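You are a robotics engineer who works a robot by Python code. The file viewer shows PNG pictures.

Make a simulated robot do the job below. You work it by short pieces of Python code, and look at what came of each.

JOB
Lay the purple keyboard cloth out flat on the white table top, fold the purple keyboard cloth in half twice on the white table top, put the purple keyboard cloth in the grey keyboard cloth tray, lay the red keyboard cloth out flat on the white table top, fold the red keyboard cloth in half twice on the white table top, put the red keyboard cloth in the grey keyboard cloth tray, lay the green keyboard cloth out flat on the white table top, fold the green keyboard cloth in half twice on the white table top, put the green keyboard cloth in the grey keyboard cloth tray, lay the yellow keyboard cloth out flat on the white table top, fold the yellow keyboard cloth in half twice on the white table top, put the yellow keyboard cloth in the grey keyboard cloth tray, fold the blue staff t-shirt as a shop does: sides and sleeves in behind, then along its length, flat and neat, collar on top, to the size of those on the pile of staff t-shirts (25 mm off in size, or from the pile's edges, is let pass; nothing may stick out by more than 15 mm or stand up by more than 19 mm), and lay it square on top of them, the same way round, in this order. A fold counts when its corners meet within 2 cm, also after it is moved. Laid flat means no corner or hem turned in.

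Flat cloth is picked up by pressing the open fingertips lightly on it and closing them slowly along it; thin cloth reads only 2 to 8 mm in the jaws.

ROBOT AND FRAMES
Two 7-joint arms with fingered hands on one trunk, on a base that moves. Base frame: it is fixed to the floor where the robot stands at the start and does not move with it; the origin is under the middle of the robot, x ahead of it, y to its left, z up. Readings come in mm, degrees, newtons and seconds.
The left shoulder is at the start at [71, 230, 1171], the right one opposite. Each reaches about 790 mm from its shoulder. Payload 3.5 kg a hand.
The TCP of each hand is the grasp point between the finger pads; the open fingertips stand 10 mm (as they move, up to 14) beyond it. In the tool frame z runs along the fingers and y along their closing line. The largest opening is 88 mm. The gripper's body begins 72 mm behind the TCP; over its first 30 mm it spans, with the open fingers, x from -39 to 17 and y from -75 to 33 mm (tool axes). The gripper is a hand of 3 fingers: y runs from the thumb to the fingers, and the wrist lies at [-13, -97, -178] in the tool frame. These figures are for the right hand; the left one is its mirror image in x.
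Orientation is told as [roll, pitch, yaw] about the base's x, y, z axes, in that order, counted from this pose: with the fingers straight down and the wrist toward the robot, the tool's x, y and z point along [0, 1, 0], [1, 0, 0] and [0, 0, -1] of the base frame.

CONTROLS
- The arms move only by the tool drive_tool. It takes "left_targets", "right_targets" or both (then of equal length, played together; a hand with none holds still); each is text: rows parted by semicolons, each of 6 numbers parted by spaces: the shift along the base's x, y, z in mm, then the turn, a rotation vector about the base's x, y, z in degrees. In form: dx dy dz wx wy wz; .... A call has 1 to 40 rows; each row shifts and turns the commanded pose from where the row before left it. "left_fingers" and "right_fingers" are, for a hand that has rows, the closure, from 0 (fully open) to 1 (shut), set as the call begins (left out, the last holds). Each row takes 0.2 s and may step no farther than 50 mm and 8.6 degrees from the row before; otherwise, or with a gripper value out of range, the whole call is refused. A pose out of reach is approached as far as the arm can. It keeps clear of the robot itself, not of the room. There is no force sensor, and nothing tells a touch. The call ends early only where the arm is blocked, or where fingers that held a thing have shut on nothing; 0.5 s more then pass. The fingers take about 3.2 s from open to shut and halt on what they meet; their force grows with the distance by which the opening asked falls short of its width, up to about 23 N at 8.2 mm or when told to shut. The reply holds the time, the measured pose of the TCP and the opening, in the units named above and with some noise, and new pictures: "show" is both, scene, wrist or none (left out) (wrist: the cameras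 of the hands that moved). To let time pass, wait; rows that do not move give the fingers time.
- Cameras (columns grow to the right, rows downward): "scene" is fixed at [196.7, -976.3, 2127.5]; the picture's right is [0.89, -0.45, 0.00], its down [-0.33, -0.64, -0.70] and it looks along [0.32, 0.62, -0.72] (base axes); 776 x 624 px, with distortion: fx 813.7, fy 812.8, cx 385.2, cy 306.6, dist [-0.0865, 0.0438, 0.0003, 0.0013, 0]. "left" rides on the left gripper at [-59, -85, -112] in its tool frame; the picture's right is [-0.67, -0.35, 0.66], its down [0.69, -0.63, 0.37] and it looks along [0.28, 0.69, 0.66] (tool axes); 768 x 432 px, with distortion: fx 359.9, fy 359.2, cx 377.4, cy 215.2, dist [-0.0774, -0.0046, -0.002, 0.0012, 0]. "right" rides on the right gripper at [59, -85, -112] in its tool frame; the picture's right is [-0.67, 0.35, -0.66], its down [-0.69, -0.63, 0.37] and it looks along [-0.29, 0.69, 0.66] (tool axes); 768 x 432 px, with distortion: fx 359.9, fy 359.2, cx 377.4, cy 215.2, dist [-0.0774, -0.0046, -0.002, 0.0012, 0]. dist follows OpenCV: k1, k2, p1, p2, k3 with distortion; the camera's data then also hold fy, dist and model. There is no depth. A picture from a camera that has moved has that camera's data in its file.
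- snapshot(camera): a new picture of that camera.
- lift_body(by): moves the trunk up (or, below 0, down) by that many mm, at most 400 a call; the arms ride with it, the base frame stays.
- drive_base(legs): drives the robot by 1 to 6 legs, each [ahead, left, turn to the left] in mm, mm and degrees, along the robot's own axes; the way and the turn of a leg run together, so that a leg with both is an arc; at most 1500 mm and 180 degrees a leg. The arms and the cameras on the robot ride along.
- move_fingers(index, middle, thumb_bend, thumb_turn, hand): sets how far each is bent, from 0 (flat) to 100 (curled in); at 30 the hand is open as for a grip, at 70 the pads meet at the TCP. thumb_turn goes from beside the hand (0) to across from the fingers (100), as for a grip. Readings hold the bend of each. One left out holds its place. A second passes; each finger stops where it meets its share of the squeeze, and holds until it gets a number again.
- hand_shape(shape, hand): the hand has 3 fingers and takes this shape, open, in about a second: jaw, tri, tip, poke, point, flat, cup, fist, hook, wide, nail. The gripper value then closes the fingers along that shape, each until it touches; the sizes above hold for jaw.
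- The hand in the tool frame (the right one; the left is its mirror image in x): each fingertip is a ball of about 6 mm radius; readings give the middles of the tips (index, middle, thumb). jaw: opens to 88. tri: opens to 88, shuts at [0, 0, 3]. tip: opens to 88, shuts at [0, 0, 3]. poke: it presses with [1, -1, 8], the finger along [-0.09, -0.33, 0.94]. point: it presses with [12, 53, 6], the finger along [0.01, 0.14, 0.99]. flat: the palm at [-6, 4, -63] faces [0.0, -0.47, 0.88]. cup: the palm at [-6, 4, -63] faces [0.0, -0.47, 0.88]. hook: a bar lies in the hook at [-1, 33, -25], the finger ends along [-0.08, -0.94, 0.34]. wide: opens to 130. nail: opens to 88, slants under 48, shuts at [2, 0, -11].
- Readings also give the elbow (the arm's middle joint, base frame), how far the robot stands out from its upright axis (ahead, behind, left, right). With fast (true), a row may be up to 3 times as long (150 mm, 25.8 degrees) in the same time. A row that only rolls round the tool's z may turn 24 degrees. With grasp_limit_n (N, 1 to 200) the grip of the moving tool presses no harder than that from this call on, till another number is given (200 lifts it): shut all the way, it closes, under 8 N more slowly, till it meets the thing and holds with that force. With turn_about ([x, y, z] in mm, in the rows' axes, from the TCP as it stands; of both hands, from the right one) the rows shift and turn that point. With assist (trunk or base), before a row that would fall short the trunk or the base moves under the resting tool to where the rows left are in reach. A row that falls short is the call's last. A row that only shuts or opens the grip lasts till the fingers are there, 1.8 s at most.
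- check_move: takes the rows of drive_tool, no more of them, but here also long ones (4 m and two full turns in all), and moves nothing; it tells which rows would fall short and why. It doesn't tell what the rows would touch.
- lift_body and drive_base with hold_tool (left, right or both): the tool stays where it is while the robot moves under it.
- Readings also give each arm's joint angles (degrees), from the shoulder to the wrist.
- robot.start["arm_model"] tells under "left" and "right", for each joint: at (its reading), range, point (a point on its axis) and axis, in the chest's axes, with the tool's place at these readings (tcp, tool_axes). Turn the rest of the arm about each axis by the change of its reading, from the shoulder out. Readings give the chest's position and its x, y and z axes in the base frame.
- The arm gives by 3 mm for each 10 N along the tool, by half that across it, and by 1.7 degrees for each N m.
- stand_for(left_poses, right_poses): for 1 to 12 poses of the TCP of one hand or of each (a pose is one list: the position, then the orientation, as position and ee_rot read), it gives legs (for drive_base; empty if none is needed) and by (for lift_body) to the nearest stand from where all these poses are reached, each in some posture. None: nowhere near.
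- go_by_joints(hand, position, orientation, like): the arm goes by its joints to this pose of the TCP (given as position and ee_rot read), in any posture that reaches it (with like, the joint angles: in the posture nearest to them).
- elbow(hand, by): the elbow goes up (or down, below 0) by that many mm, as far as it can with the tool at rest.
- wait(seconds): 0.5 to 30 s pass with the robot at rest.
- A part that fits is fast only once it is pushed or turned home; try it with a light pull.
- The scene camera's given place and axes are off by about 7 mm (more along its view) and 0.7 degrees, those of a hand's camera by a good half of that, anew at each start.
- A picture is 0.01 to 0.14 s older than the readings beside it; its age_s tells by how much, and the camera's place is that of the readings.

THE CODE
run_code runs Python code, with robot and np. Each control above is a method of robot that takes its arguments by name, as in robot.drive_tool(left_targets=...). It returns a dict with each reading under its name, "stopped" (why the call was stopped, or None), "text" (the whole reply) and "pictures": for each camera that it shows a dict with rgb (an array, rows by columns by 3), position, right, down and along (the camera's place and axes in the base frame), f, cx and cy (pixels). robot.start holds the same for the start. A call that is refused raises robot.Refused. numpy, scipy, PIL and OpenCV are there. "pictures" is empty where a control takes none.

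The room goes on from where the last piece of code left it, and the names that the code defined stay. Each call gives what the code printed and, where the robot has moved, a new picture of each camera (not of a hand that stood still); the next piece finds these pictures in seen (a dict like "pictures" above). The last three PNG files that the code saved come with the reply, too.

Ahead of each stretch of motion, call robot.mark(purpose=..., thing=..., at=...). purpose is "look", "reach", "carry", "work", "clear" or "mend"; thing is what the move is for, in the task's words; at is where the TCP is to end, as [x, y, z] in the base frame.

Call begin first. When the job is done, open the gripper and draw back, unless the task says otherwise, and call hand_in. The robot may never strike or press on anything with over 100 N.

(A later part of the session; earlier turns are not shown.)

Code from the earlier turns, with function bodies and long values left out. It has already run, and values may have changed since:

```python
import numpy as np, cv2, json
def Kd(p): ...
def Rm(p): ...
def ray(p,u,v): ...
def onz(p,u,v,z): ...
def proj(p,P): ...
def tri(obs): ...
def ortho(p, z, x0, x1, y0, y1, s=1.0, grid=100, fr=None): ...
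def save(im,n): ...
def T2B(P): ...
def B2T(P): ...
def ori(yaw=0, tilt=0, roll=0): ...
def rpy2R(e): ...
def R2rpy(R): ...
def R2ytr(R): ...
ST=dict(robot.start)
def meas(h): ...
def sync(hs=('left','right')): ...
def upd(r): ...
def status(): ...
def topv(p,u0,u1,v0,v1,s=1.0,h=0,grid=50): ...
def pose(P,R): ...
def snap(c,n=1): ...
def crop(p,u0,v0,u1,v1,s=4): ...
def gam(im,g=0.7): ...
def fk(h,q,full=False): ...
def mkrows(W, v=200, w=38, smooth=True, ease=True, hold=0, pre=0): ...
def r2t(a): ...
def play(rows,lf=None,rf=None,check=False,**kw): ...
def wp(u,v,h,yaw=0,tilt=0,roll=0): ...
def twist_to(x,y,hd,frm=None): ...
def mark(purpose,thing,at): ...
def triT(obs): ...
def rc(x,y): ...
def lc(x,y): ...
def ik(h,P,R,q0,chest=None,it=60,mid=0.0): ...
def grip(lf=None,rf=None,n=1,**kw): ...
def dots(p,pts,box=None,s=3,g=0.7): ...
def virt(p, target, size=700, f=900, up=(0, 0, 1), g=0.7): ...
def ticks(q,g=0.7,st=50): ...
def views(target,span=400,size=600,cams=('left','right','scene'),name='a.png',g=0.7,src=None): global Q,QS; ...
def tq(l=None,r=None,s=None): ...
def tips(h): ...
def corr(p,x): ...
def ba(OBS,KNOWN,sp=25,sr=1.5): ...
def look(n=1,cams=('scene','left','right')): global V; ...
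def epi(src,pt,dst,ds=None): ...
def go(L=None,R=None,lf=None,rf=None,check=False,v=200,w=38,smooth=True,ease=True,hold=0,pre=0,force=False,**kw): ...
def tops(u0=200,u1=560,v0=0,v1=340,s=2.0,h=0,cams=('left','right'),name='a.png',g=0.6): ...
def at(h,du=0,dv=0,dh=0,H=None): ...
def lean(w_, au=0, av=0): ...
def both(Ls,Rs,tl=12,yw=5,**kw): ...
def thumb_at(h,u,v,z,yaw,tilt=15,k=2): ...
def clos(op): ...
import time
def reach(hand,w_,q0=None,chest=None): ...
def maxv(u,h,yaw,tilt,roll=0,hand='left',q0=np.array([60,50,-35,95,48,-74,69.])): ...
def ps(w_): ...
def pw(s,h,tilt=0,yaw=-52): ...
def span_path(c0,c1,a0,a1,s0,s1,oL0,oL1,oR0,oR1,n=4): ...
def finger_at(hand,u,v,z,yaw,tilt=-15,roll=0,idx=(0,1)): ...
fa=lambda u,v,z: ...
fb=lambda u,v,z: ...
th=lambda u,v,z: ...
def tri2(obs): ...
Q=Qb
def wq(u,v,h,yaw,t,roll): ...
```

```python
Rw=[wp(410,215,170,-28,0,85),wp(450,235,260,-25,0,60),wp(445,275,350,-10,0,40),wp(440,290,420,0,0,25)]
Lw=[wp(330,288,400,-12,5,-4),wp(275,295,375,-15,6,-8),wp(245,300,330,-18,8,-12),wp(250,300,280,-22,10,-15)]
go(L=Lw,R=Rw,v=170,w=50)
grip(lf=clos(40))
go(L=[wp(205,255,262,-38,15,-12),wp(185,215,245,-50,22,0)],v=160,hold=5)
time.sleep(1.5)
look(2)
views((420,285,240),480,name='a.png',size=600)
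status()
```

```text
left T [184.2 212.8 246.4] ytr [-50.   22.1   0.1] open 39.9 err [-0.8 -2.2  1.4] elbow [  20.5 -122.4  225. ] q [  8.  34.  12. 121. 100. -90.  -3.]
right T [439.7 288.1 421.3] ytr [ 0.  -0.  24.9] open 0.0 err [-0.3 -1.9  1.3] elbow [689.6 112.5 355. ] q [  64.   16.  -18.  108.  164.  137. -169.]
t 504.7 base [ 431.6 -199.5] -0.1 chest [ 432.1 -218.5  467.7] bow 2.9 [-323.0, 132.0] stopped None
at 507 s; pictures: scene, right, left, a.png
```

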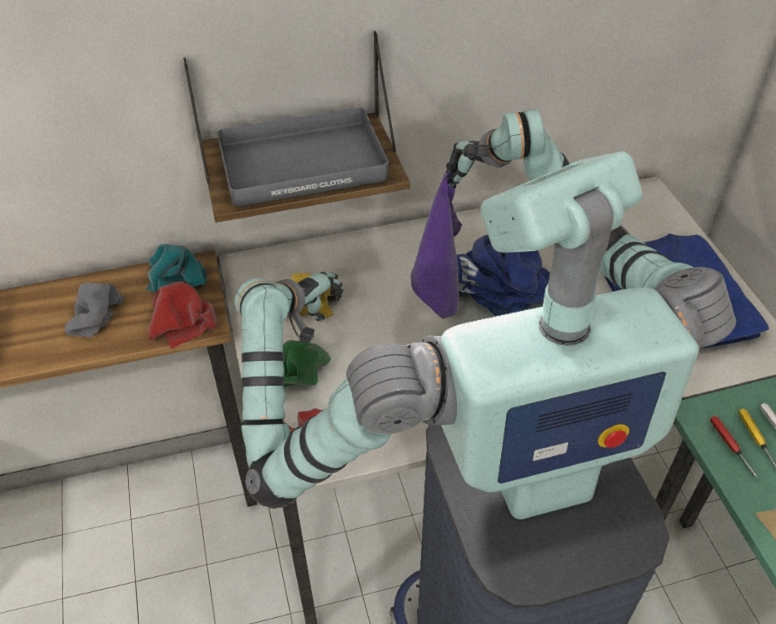

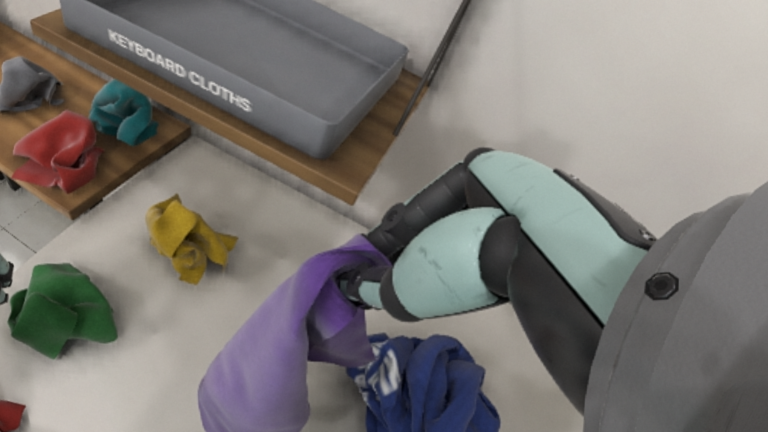

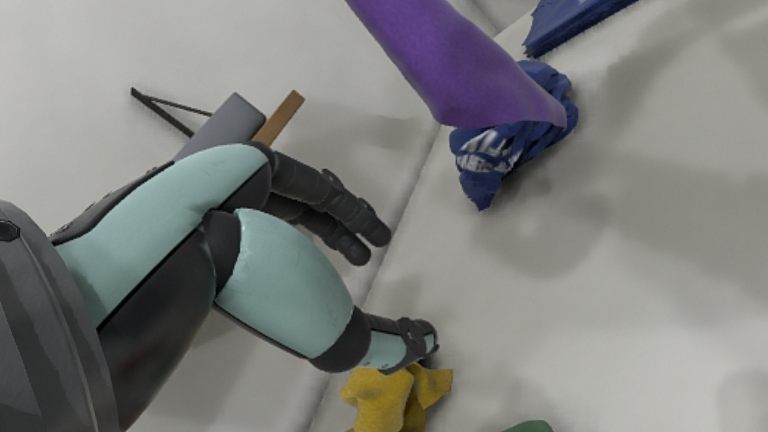

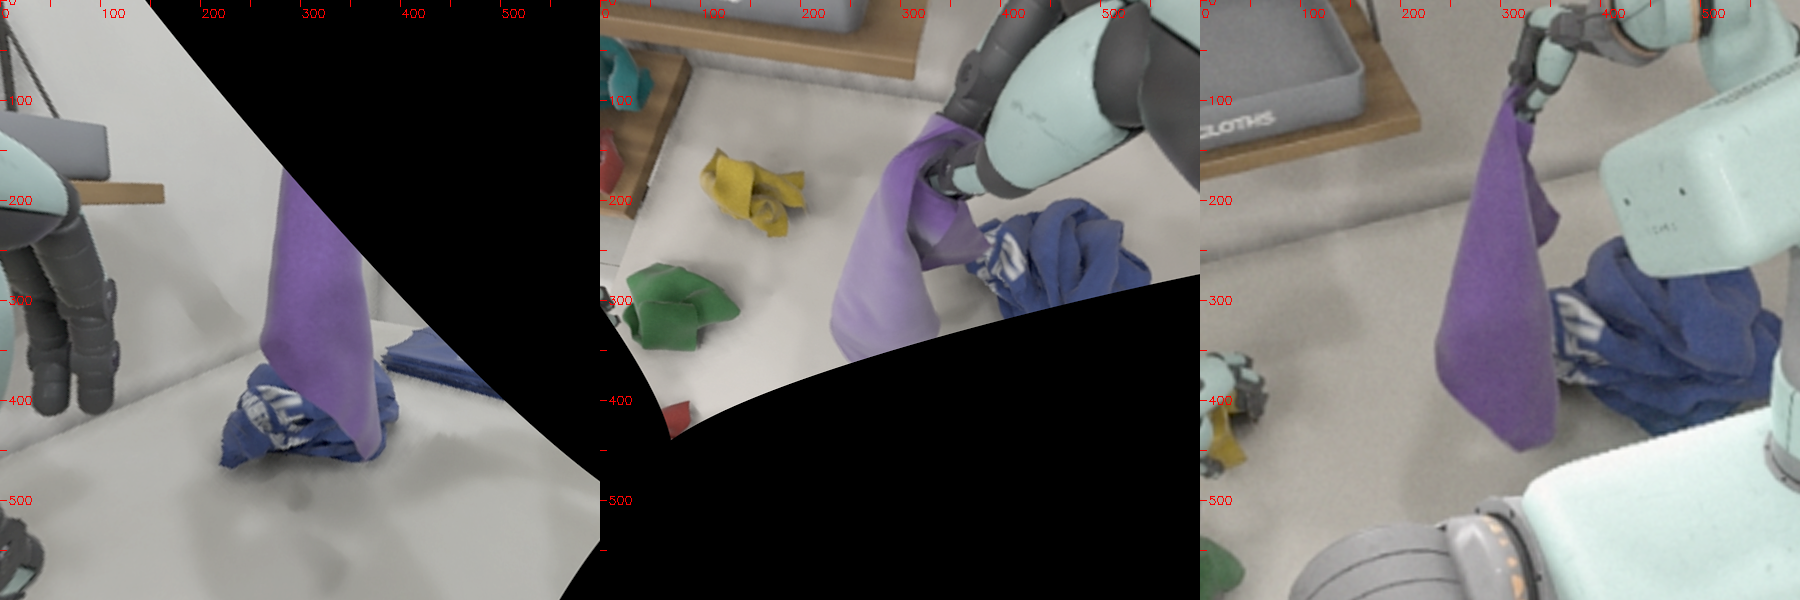

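```python
look(4)
views((420,245,120),200,name='a.png',size=700,cams=('left','scene'),g=0.6)
```

```text
at 507 s; pictures: a.png
```

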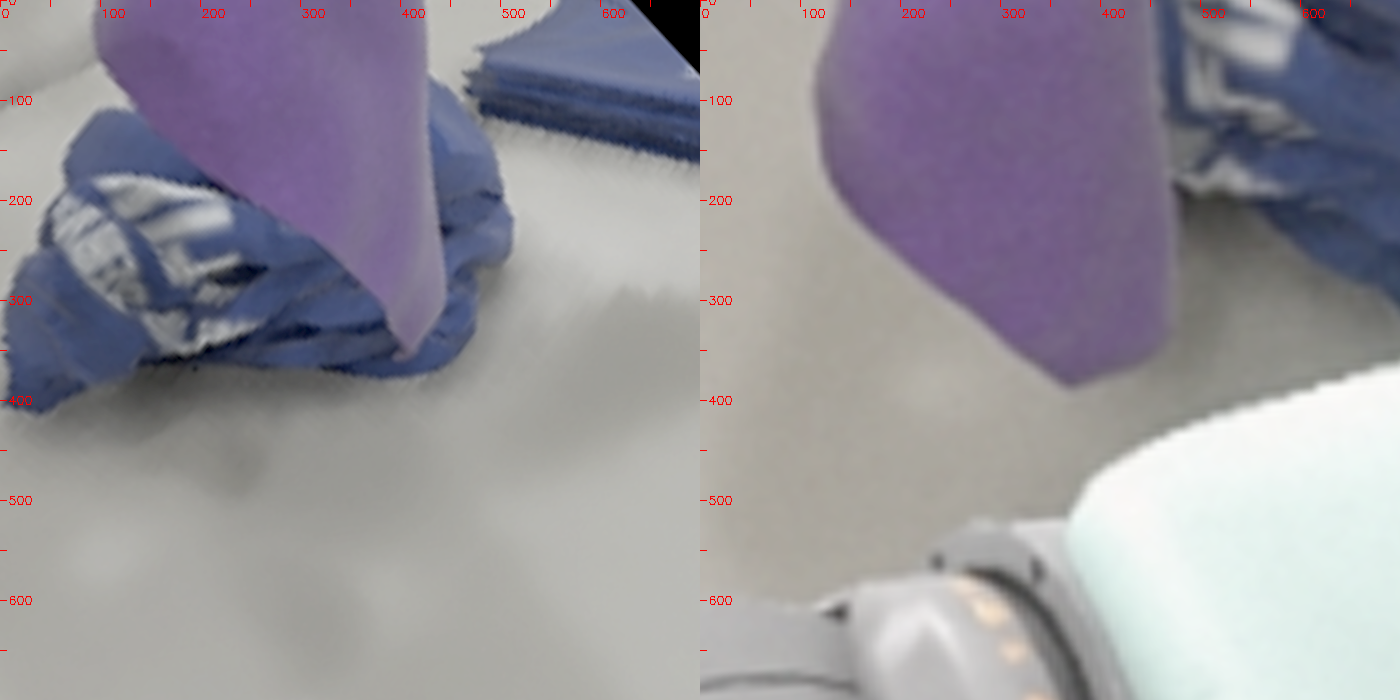

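```python
print('tip',tq(l=(398,360),s=(372,388)))
print('left bend',tq(l=(98,55),s=(125,160)))
print('right bend',tq(l=(445,290),s=(468,345)))
print('edge',tq(l=(320,240),s=(270,310)))
```

```text
tip (array([420.7, 229.5, 120.3]), [0.6, 0.6])
left bend (array([353.7, 260.6, 217.9]), [10.6, 10.6])
right bend (array([449.4, 228.6, 128.9]), [1.1, 1.1])
edge (array([389.8, 232.9, 166.9]), [5.1, 5.1])
at 507 s; pictures: none, as the robot has not moved
```

```python
mark('mend','purple keyboard cloth',(423,232,135))
go(L=[wp(270,225,190,-22,10,-50),wp(355,232,140,0,0,-86),wp(385,232,135,0,0,-88)],lf=clos(30),v=160,w=50)
look(3)
views((420,232,130),110,name='a.png',size=600,cams=('left','scene'),g=0.6)
status()
```

```text
left T [385.  229.7 135.6] ytr [  0.    0.1 -87.8] open 29.9 err [-0.  -2.3  0.6] elbow [ 148.4 -147.8  170. ] q [  3.  10. -12.  90. 112. -47.  10.]
right T [440.4 288.  421.3] ytr [ 0.  -0.  24.9] open 0.0 err [ 0.4 -2.   1.3] elbow [689.6 112.5 355. ] q [  64.   16.  -18.  108.  164.  137. -169.]
t 510.7 base [ 431.6 -199.5] -0.1 chest [ 432.9 -218.6  467.7] bow 2.8 [-323.0, 132.0] stopped None
at 511 s; pictures: scene, left, a.png
```

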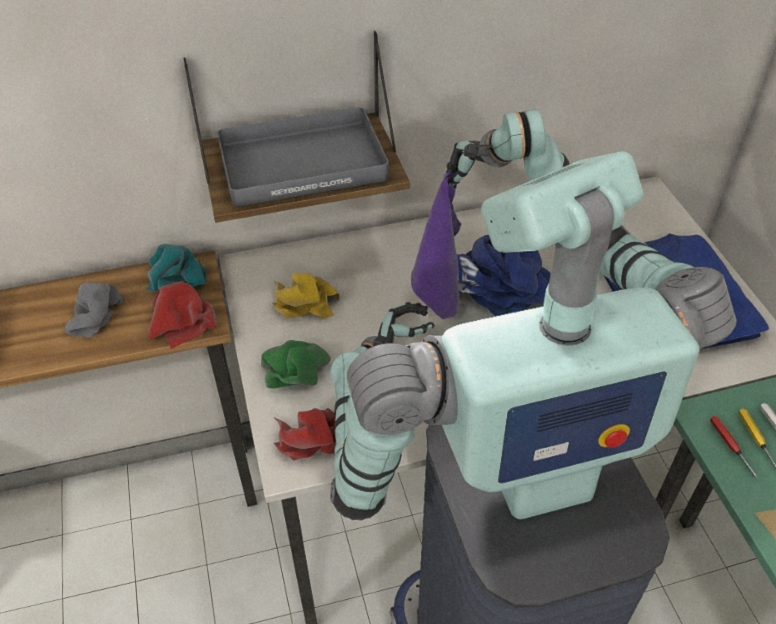

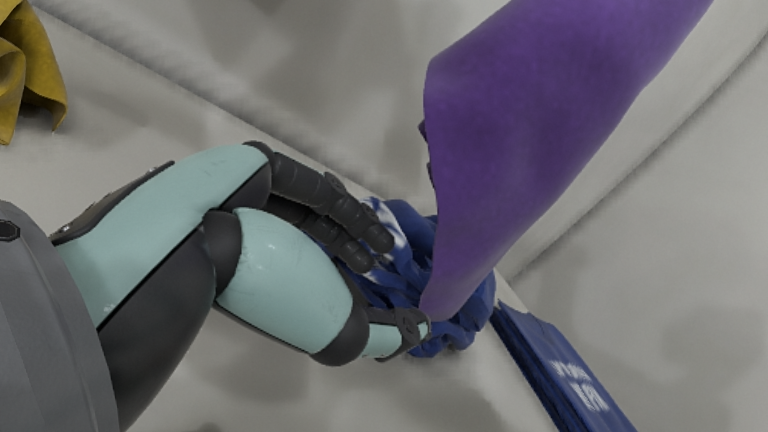

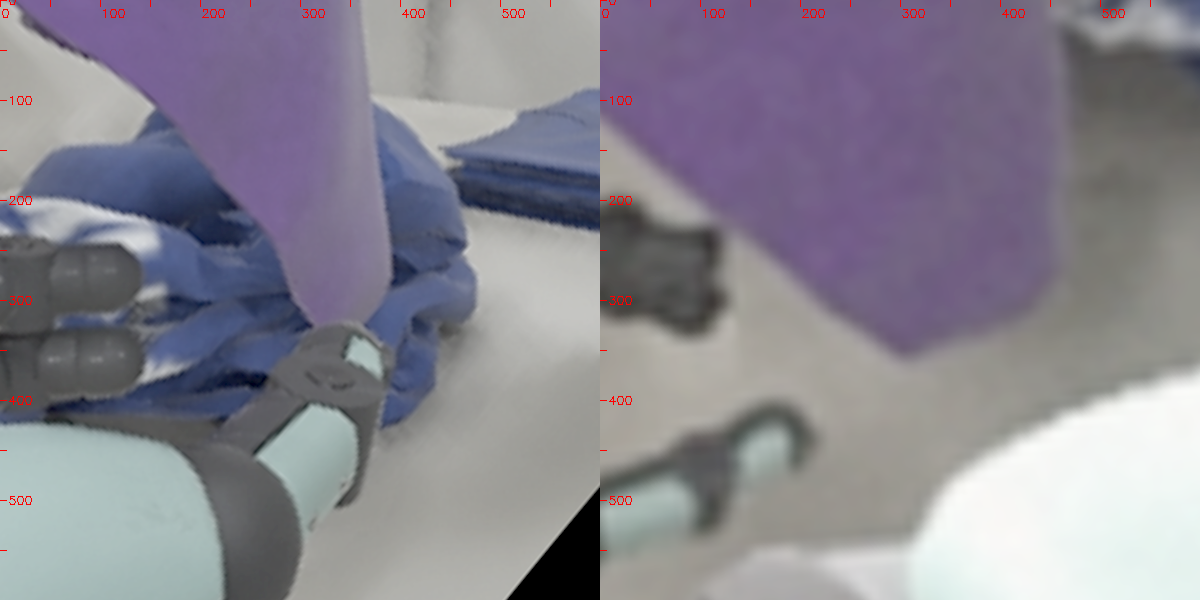

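```python
for t_ in tips('left'): print(np.round(t_,1),np.round(proj(Q['scene'],T2B(t_)),0))
print(tq(l=(325,335),s=(305,360)))
go(L=[wp(422,232,134,0,0,-88)],v=80)
grip(lf=1)
look(3)
views((420,232,130),110,name='a.png',size=600,cams=('left','scene'),g=0.6)
```

```text
[388.9 250.4 140.8] [[105. 236.]]
[388.1 250.9 126.8] [[102. 287.]]
[387.8 208.4 136.2] [[180. 413.]]
(array([417.3, 223.9, 124.9]), [1.4, 1.4])
at 515 s; pictures: scene, left, a.png
```

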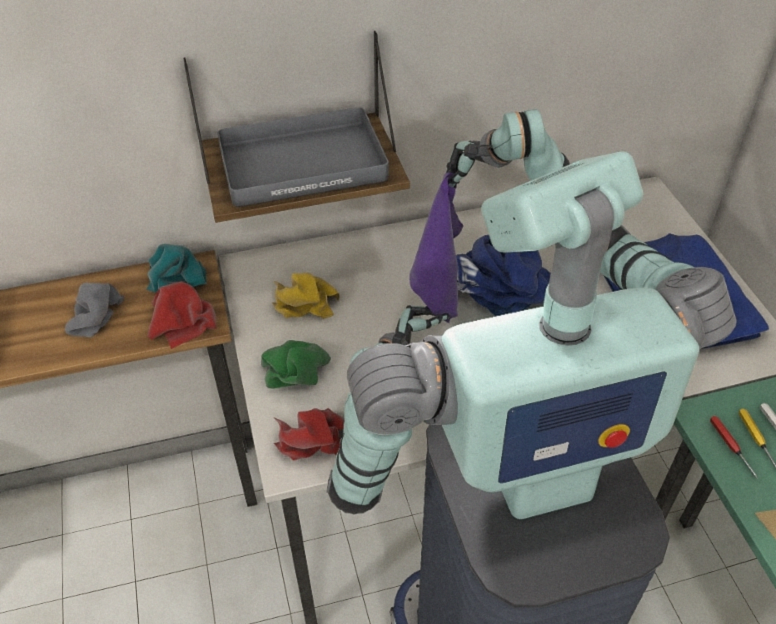

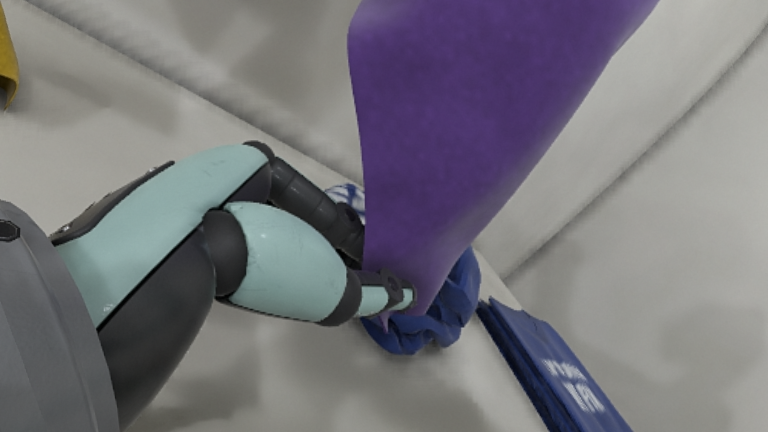

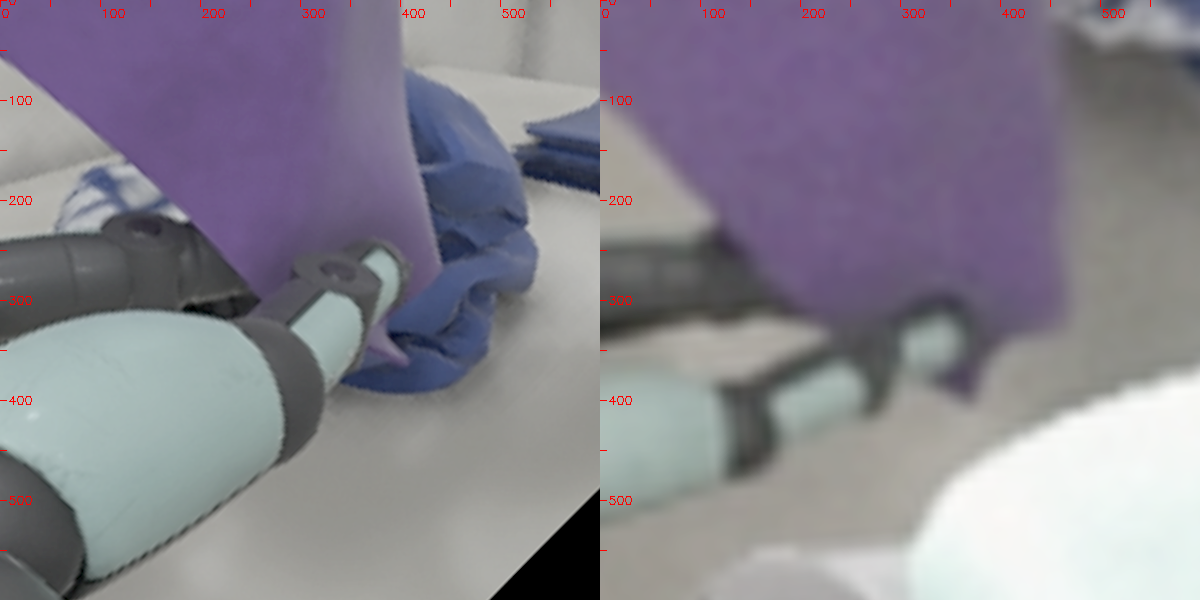

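```python
mark('mend','purple keyboard cloth',(330,300,440))
go(L=[wp(340,250,190,0,0,-75),wp(265,285,310,-5,3,-48),wp(265,300,420,-10,5,-28)],v=190,w=50)
grip(rf=clos(40))
goal=wp(570,230,230,50,20)
print(ik('right',*goal,np.array([21,57,-36,119,74,-39,1.])))
go(L=[wp(335,300,445,-10,5,-25)],R=[wp(470,285,425,0,0,27)],v=120,force=False)
status()
```

```text
(array([ 27.6,  58. , -32.7, 123.2,  72. , -50.5,  18.9]), np.float64(0.41460252110452595))
left T [335.7 297.9 445. ] ytr [-10.2   5.2 -25. ] open 0.0 err [ 0.7 -2.1  0. ] elbow [  7.  74. 467.] q [ 71.  58. -37. 111.  97. -87.  88.]
right T [469.9 283.1 425.8] ytr [-0.3  0.2 26.7] open 40.9 err [-0.1 -1.9  0.8] elbow [708.1 107.1 345. ] q [  61.   19.  -14.  112.  165.  139. -172.]
t 521.9 base [ 431.6 -199.5] -0.1 chest [ 432.6 -217.5  467. ] bow 2.9 [-323.0, 132.0] stopped None
at 522 s; pictures: scene, right, left
```

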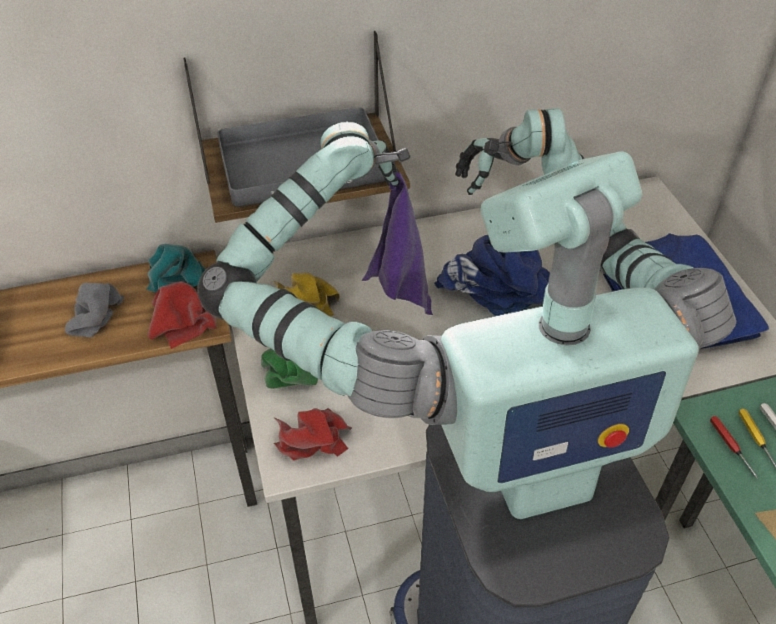

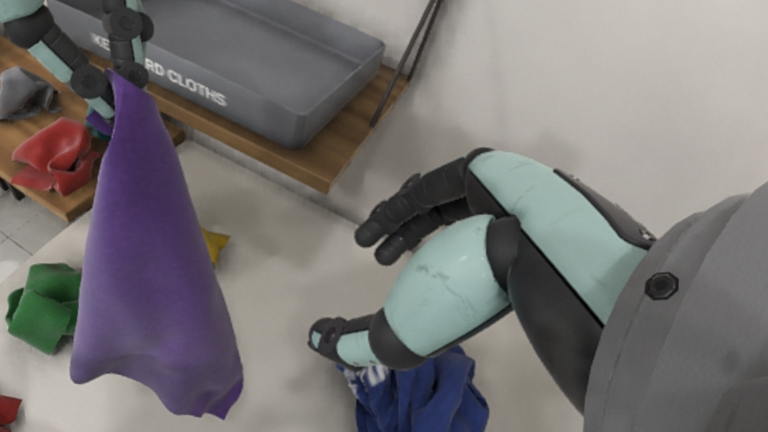

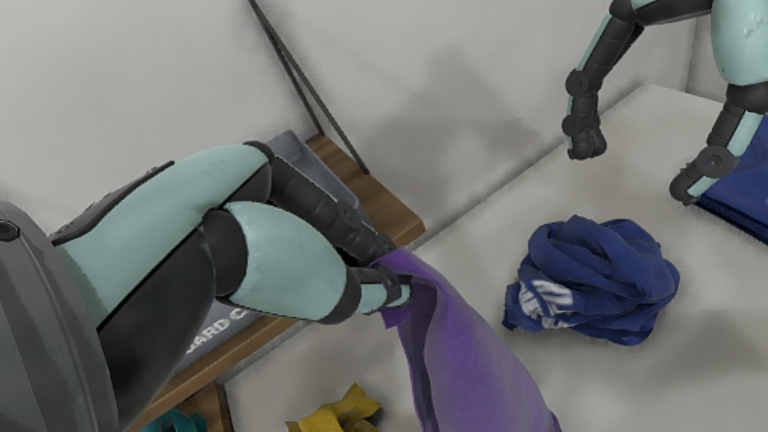

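```python
q0=np.array(ST['right_joint angles']); q1=np.array([27.6,58,-32.7,123.2,72,-50.5,18.9])
for t_ in np.linspace(0,1,9):
    o=fk('right',q0*(1-t_)+q1*t_)
    P,R=o[0],o[1]
    print(round(t_,2),np.round(B2T(P)),np.round(B2T(P+R@np.array([59,-85,-112.]))))
```

```text
0.0 [ 115.  145. -794.] [  25.  129. -672.]
0.12 [ 206.   98. -759.] [  79.  110. -676.]
0.25 [ 244.   51. -699.] [  97.   83. -670.]
0.38 [ 229.   35. -644.] [  83.   65. -676.]
0.5 [ 182.   57. -627.] [  52.   57. -707.]
0.62 [ 133.   99. -669.] [  23.   46. -761.]
0.75 [ 101.  126. -764.] [   3.   24. -822.]
0.88 [  90.  109. -885.] [ -10.   -6. -877.]
1.0 [  96.   39. -995.] [ -16.  -38. -925.]
at 522 s; pictures: none, as the robot has not moved
```

```python
def fkT(hand,q):
    o=fk(hand,q); P,R=o[0],o[1]
    Cp=np.array(ST['chest position']); Ca=np.array(ST['chest axes']).T
    return Cp+Ca@P, Ca@R
for t_ in np.linspace(0,1,9):
    P,R=fkT('right',q0*(1-t_)+q1*t_)
    print(round(t_,2),np.round(B2T(P)),np.round(B2T(P+R@np.array([59,-85,-112.]))))
```

```text
0.0 [471. 281. 428.] [468. 195. 554.]
0.12 [535. 362. 459.] [498. 244. 548.]
0.25 [589. 392. 517.] [528. 257. 553.]
0.38 [602. 376. 573.] [543. 238. 548.]
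0.5 [571. 337. 592.] [545. 205. 519.]
0.62 [519. 295. 552.] [549. 172. 467.]
0.75 [487. 264. 458.] [566. 144. 407.]
0.88 [501. 244. 339.] [593. 123. 352.]
1.0 [571. 230. 229.] [623. 108. 306.]
at 522 s; pictures: none, as the robot has not moved
```

```python
def byj(hand,w_,like):
    p_=ps(w_)
    r=robot.go_by_joints(hand=hand,position=p_[:3],orientation=p_[3:],like=[float(x) for x in like]); upd(r); sync(); return r
r=byj('right',goal,q1)
status()
look(3)
views((340,295,230),420,name='a.png',size=640)
```

```text
left T [336.7 298.  445. ] ytr [-10.2   5.2 -24.9] open 0.0 err [0. 0. 0.] elbow [  7.  74. 467.] q [ 71.  58. -37. 111.  97. -87.  87.]
right T [569.6 229.9 230.4] ytr [50.1 20.1  0.2] open 40.8 err [0. 0. 0.] elbow [911.6 -45.5 332. ] q [ 29.  59. -34. 124.  72. -49.  20.]
t 529.1 base [ 431.6 -199.5] -0.1 chest [ 433.7 -218.1  467. ] bow 2.9 [-323.0, 132.0] stopped None
at 529 s; pictures: scene, right, a.png
```

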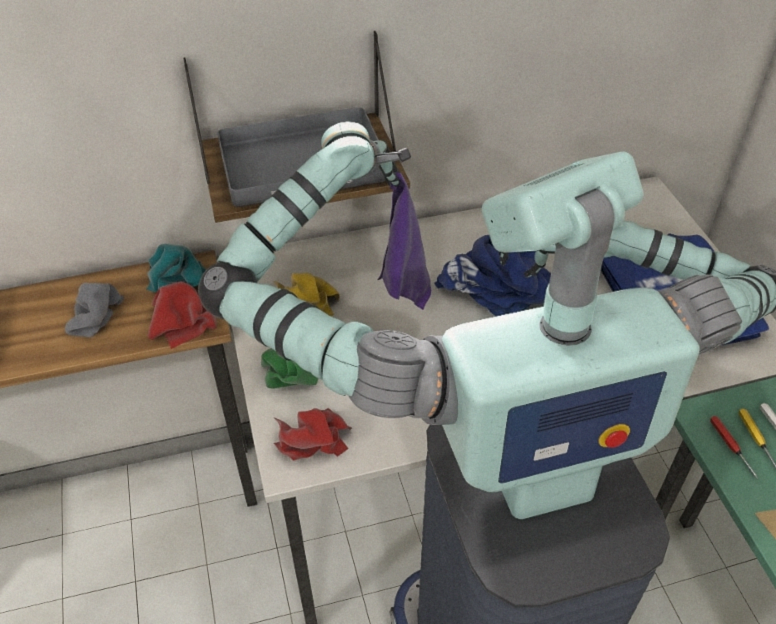

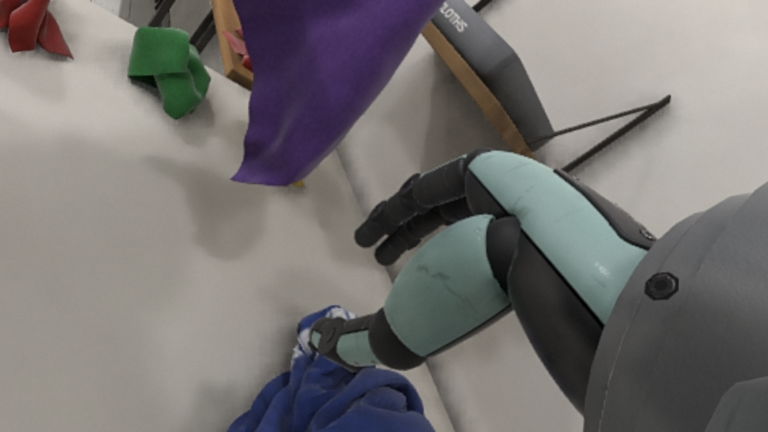

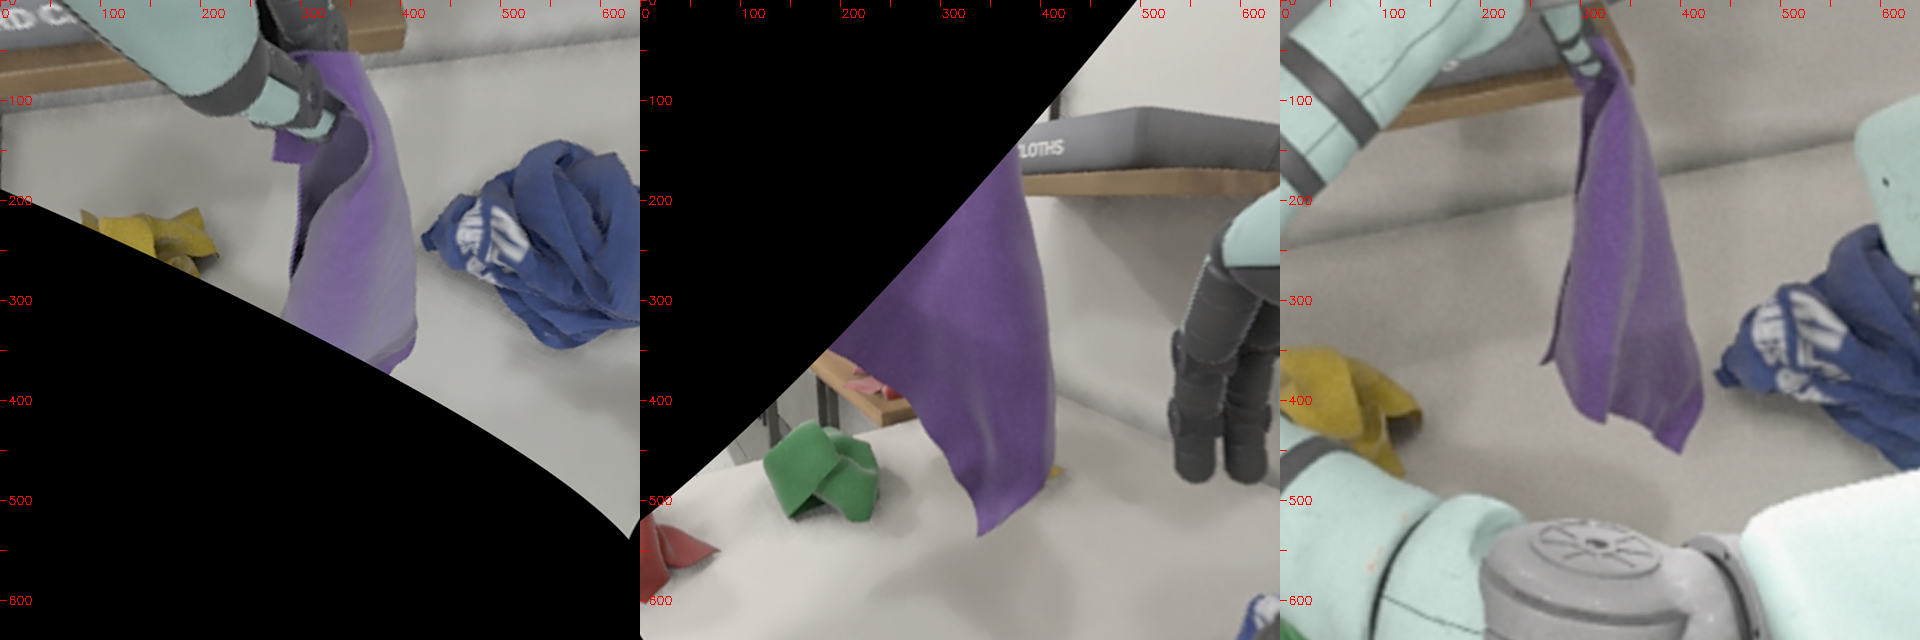

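```python
for Lw in ([wp(330,310,450,5,10,5),wp(325,320,450,20,15,35)],[wp(330,310,450,0,10,5),wp(325,320,450,10,15,40)]):
    print(go(L=Lw,v=100,w=35,check=True))
    q,e=ik('left',*Lw[-1],np.array(ST['left_joint angles'])); print(np.round(q),e)
```

```text
12 rows: every row is in reach
True
[ 115.   32.  -92.   86.  125. -149.  139.] 0.10650896650635812
12 rows: every row is in reach
True
[ 113.   34.  -89.   91.  117. -148.  131.] 0.03870965315506996
at 529 s; pictures: scene
```

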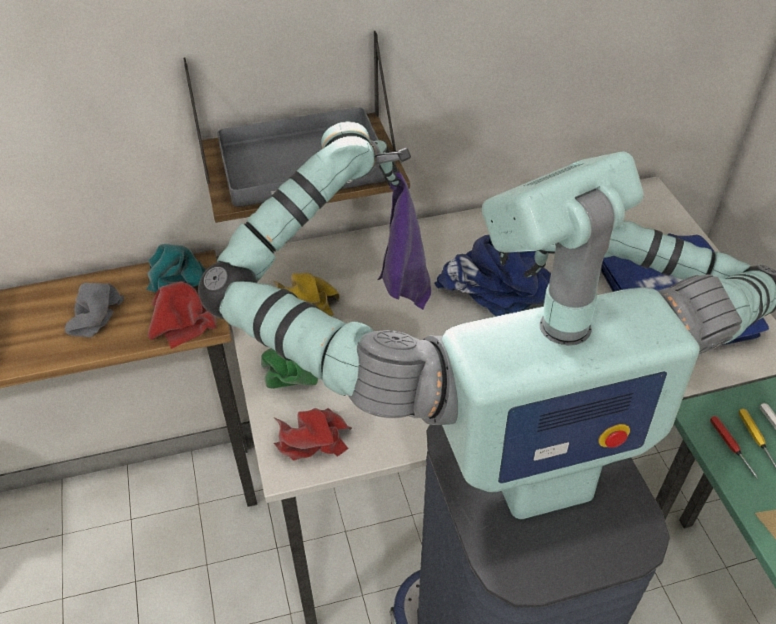

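```python
go(L=[wp(330,310,450,5,8,5),wp(325,320,450,22,10,35)],v=100,w=35,hold=4)
time.sleep(1.5)
look(3)
views((325,310,230),420,name='a.png',size=640)
status()
```

```text
left T [323.8 319.2 450.3] ytr [21.9  9.9 35. ] open 0.0 err [-1.2 -0.8  0.3] elbow [200.3 107.2 632. ] q [ 119.   32.  -97.   82.  128. -140.  132.]
right T [570.4 229.9 230.3] ytr [50.1 20.1  0.2] open 40.8 err [ 0.8 -0.  -0.1] elbow [911.6 -45.5 332. ] q [ 29.  59. -34. 124.  72. -49.  20.]
t 533.0 base [ 431.6 -199.5] -0.1 chest [ 434.6 -217.8  466.7] bow 2.9 [-323.0, 132.0] stopped None
at 536 s; pictures: scene, left, a.png
```

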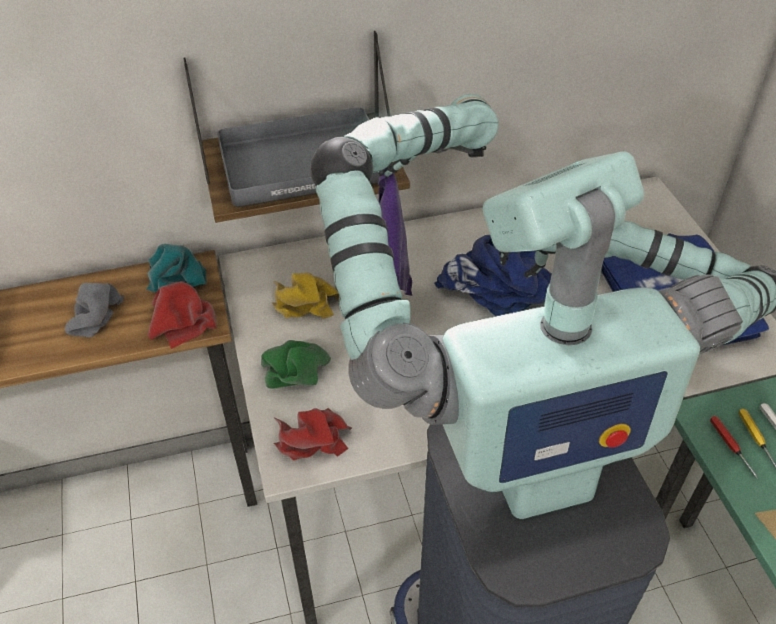

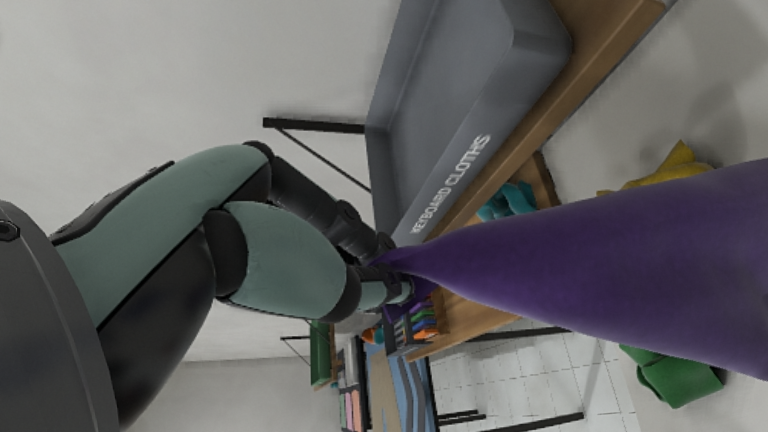

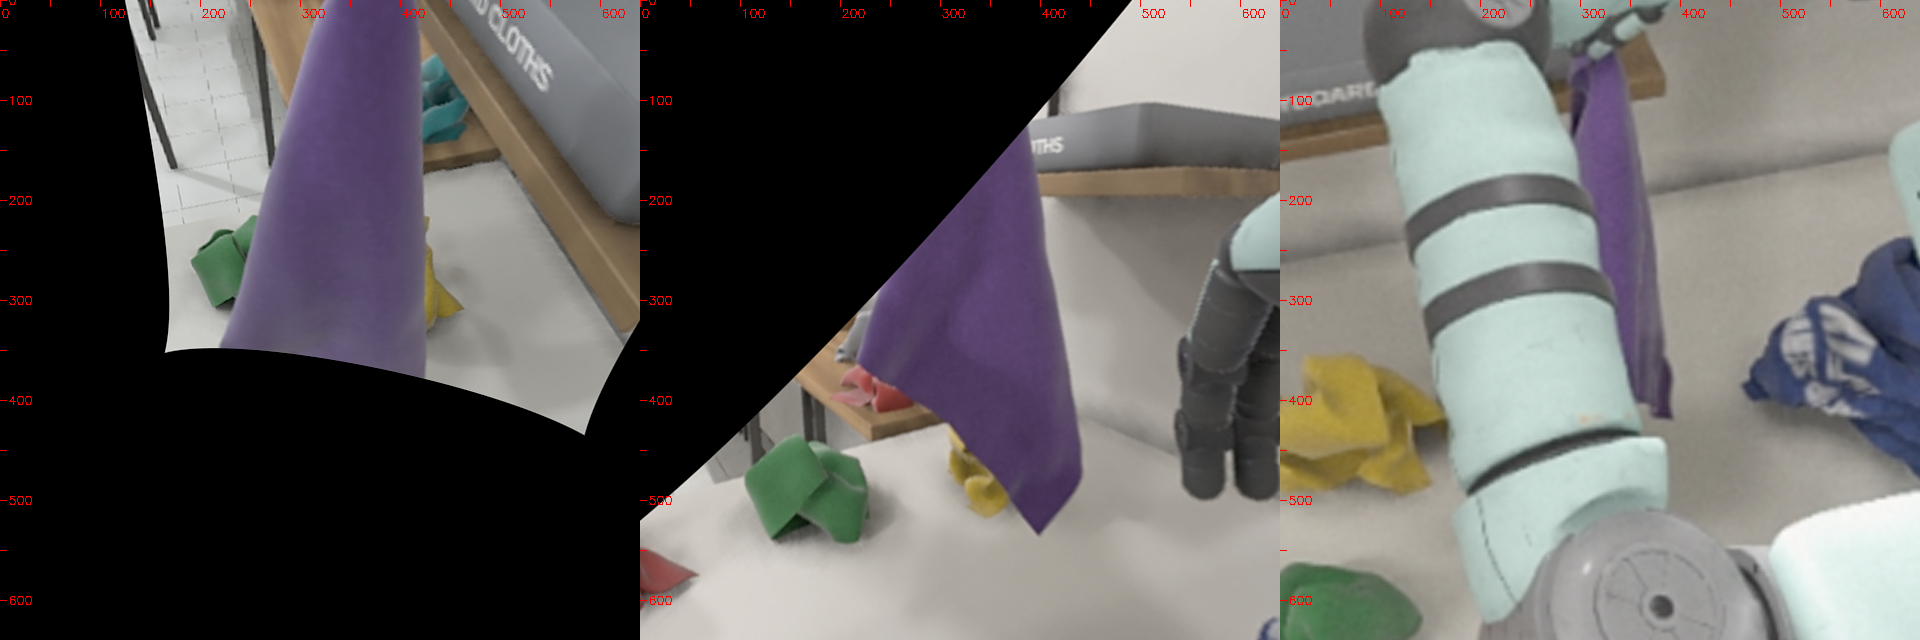

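```python
ql=np.array(ST['left_joint angles'])
for pos in [(325,320,450),(380,330,450),(280,330,450)]:
  for roll in (-30,0,30):
    out=[]
    for yaw in (40,55,70,85):
        q,e=ik('left',*wp(*pos,yaw,10,roll),ql); out.append((yaw,int(e),int(q[5]),int(q[6])))
    print(pos,roll,out)
views((300,260,215),200,name='a.png',size=640)
```

```text
(325, 320, 450) -30 [(40, 0, -105, 163), (55, 27, -78, 170), (70, 31, -61, 170), (85, 58, -73, 170)]
(325, 320, 450) 0 [(40, 0, -123, 152), (55, 0, -125, 164), (70, 0, -125, 170), (85, 12, -125, 170)]
(325, 320, 450) 30 [(40, 0, -141, 141), (55, 0, -147, 147), (70, 192, -162, 157), (85, 385, -162, 170)]
(380, 330, 450) -30 [(40, 0, -107, 167), (55, 11, -65, 170), (70, 2, -66, 170), (85, 40, -81, 170)]
(380, 330, 450) 0 [(40, 0, -123, 153), (55, 0, -127, 162), (70, 0, -131, 170), (85, 56, -141, 170)]
(380, 330, 450) 30 [(40, 0, -144, 137), (55, 12, -162, 140), (70, 98, -162, 170), (85, 113, -162, 170)]
(280, 330, 450) -30 [(40, 0, -100, 155), (55, 21, -101, 170), (70, 37, -63, 170), (85, 67, -71, 170)]
(280, 330, 450) 0 [(40, 0, -122, 148), (55, 0, -125, 160), (70, 0, -128, 169), (85, 0, -124, 170)]
(280, 330, 450) 30 [(40, 0, -140, 139), (55, 0, -145, 145), (70, 93, -157, 152), (85, 313, -162, 170)]
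at 536 s; pictures: a.png
```

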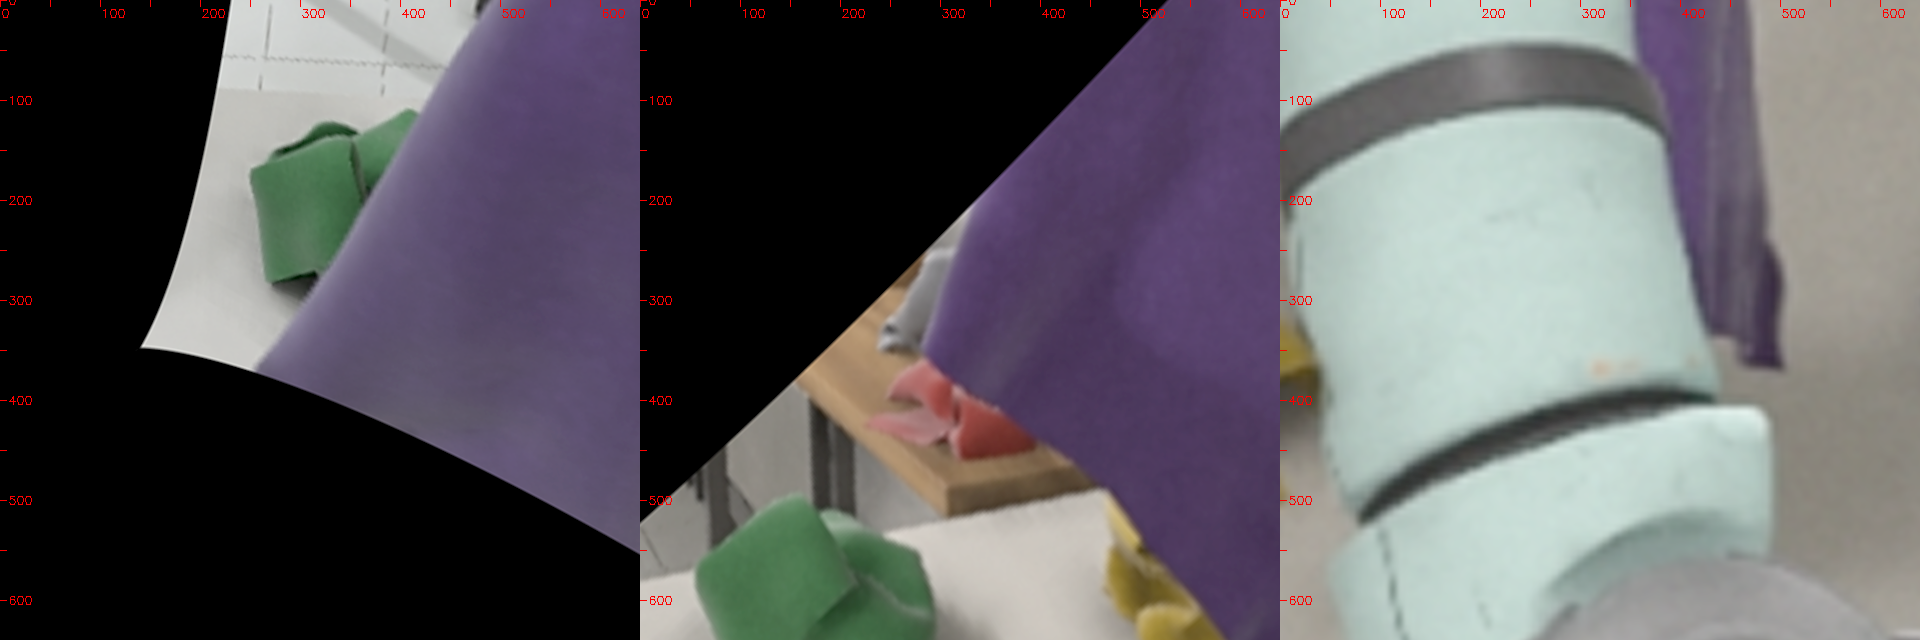

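```python
Lw=[wp(330,305,450,0,-15,12),wp(335,295,450,-40,-38,0),wp(340,285,450,-95,-40,0),wp(340,280,450,-150,-40,0)]
go(L=Lw,v=100,w=42,hold=5)
time.sleep(2)
look(3)
views((340,280,230),420,name='a.png',size=640)
status()
```

```text
left T [338.1 279.5 450.1] ytr [-149.9  -40.     0. ] open 0.0 err [-1.9 -0.5  0.1] elbow [125.2 124.2 558.1] q [  98.   40.  -59.   86.  150. -139.  -29.]
right T [570.2 230.  230.2] ytr [50.1 20.1  0.2] open 40.8 err [ 0.6  0.  -0.2] elbow [910.8 -46.7 334. ] q [ 28.  59. -34. 123.  72. -49.  19.]
t 541.6 base [ 431.6 -199.5] -0.1 chest [ 434.3 -218.5  470.1] bow 2.8 [-323.0, 132.0] stopped None
at 543 s; pictures: scene, left, a.png
```

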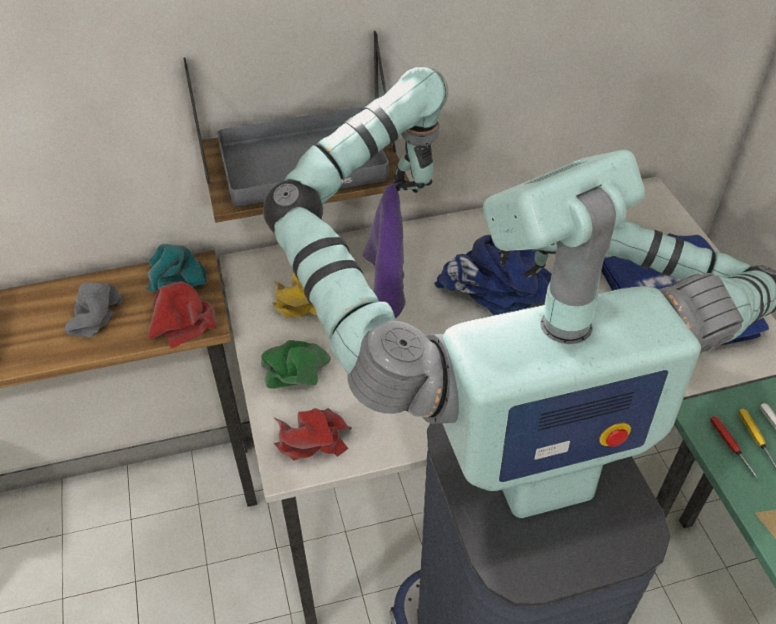

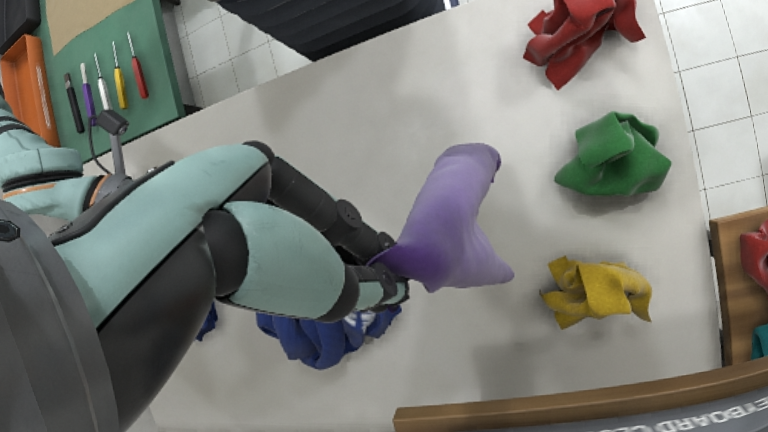

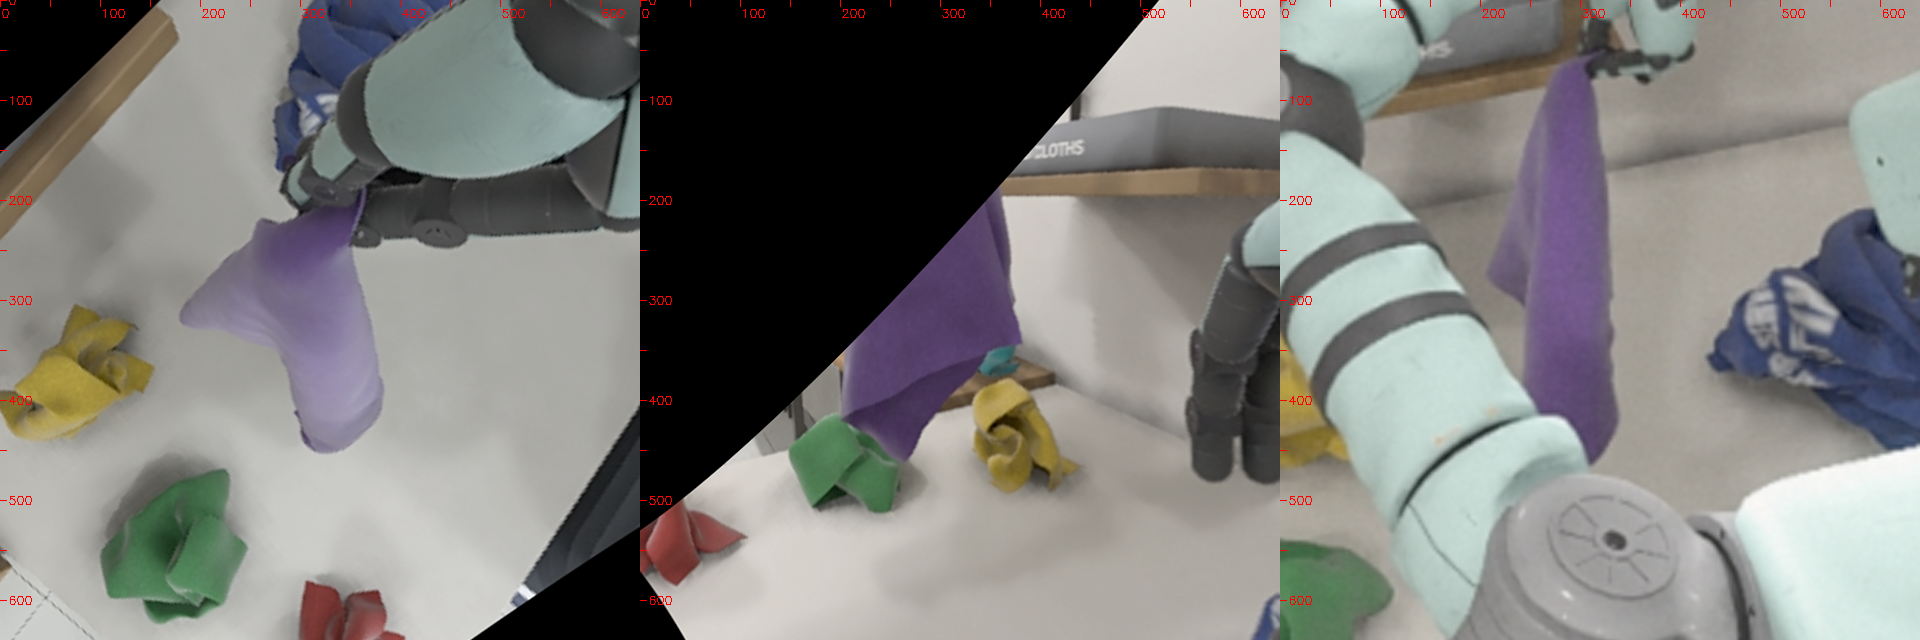

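```python
status()
look(1)
from PIL import Image
Image.fromarray(V['scene']['rgb']).save('s.png')
Image.fromarray(V['left']['rgb']).save('l.png')
Image.fromarray(V['right']['rgb']).save('r.png')
```

```text
left T [338.1 279.5 450.1] ytr [-149.9  -40.     0. ] open 0.0 err [-1.9 -0.5  0.1] elbow [125.2 124.2 558.1] q [  98.   40.  -59.   86.  150. -139.  -29.]
right T [570.2 230.  230.2] ytr [50.1 20.1  0.2] open 40.8 err [ 0.6  0.  -0.2] elbow [910.8 -46.7 334. ] q [ 28.  59. -34. 123.  72. -49.  19.]
t 541.6 base [ 431.6 -199.5] -0.1 chest [ 434.3 -218.5  470.1] bow 2.8 [-323.0, 132.0] stopped None
at 543 s; pictures: s.png, l.png, r.png
```

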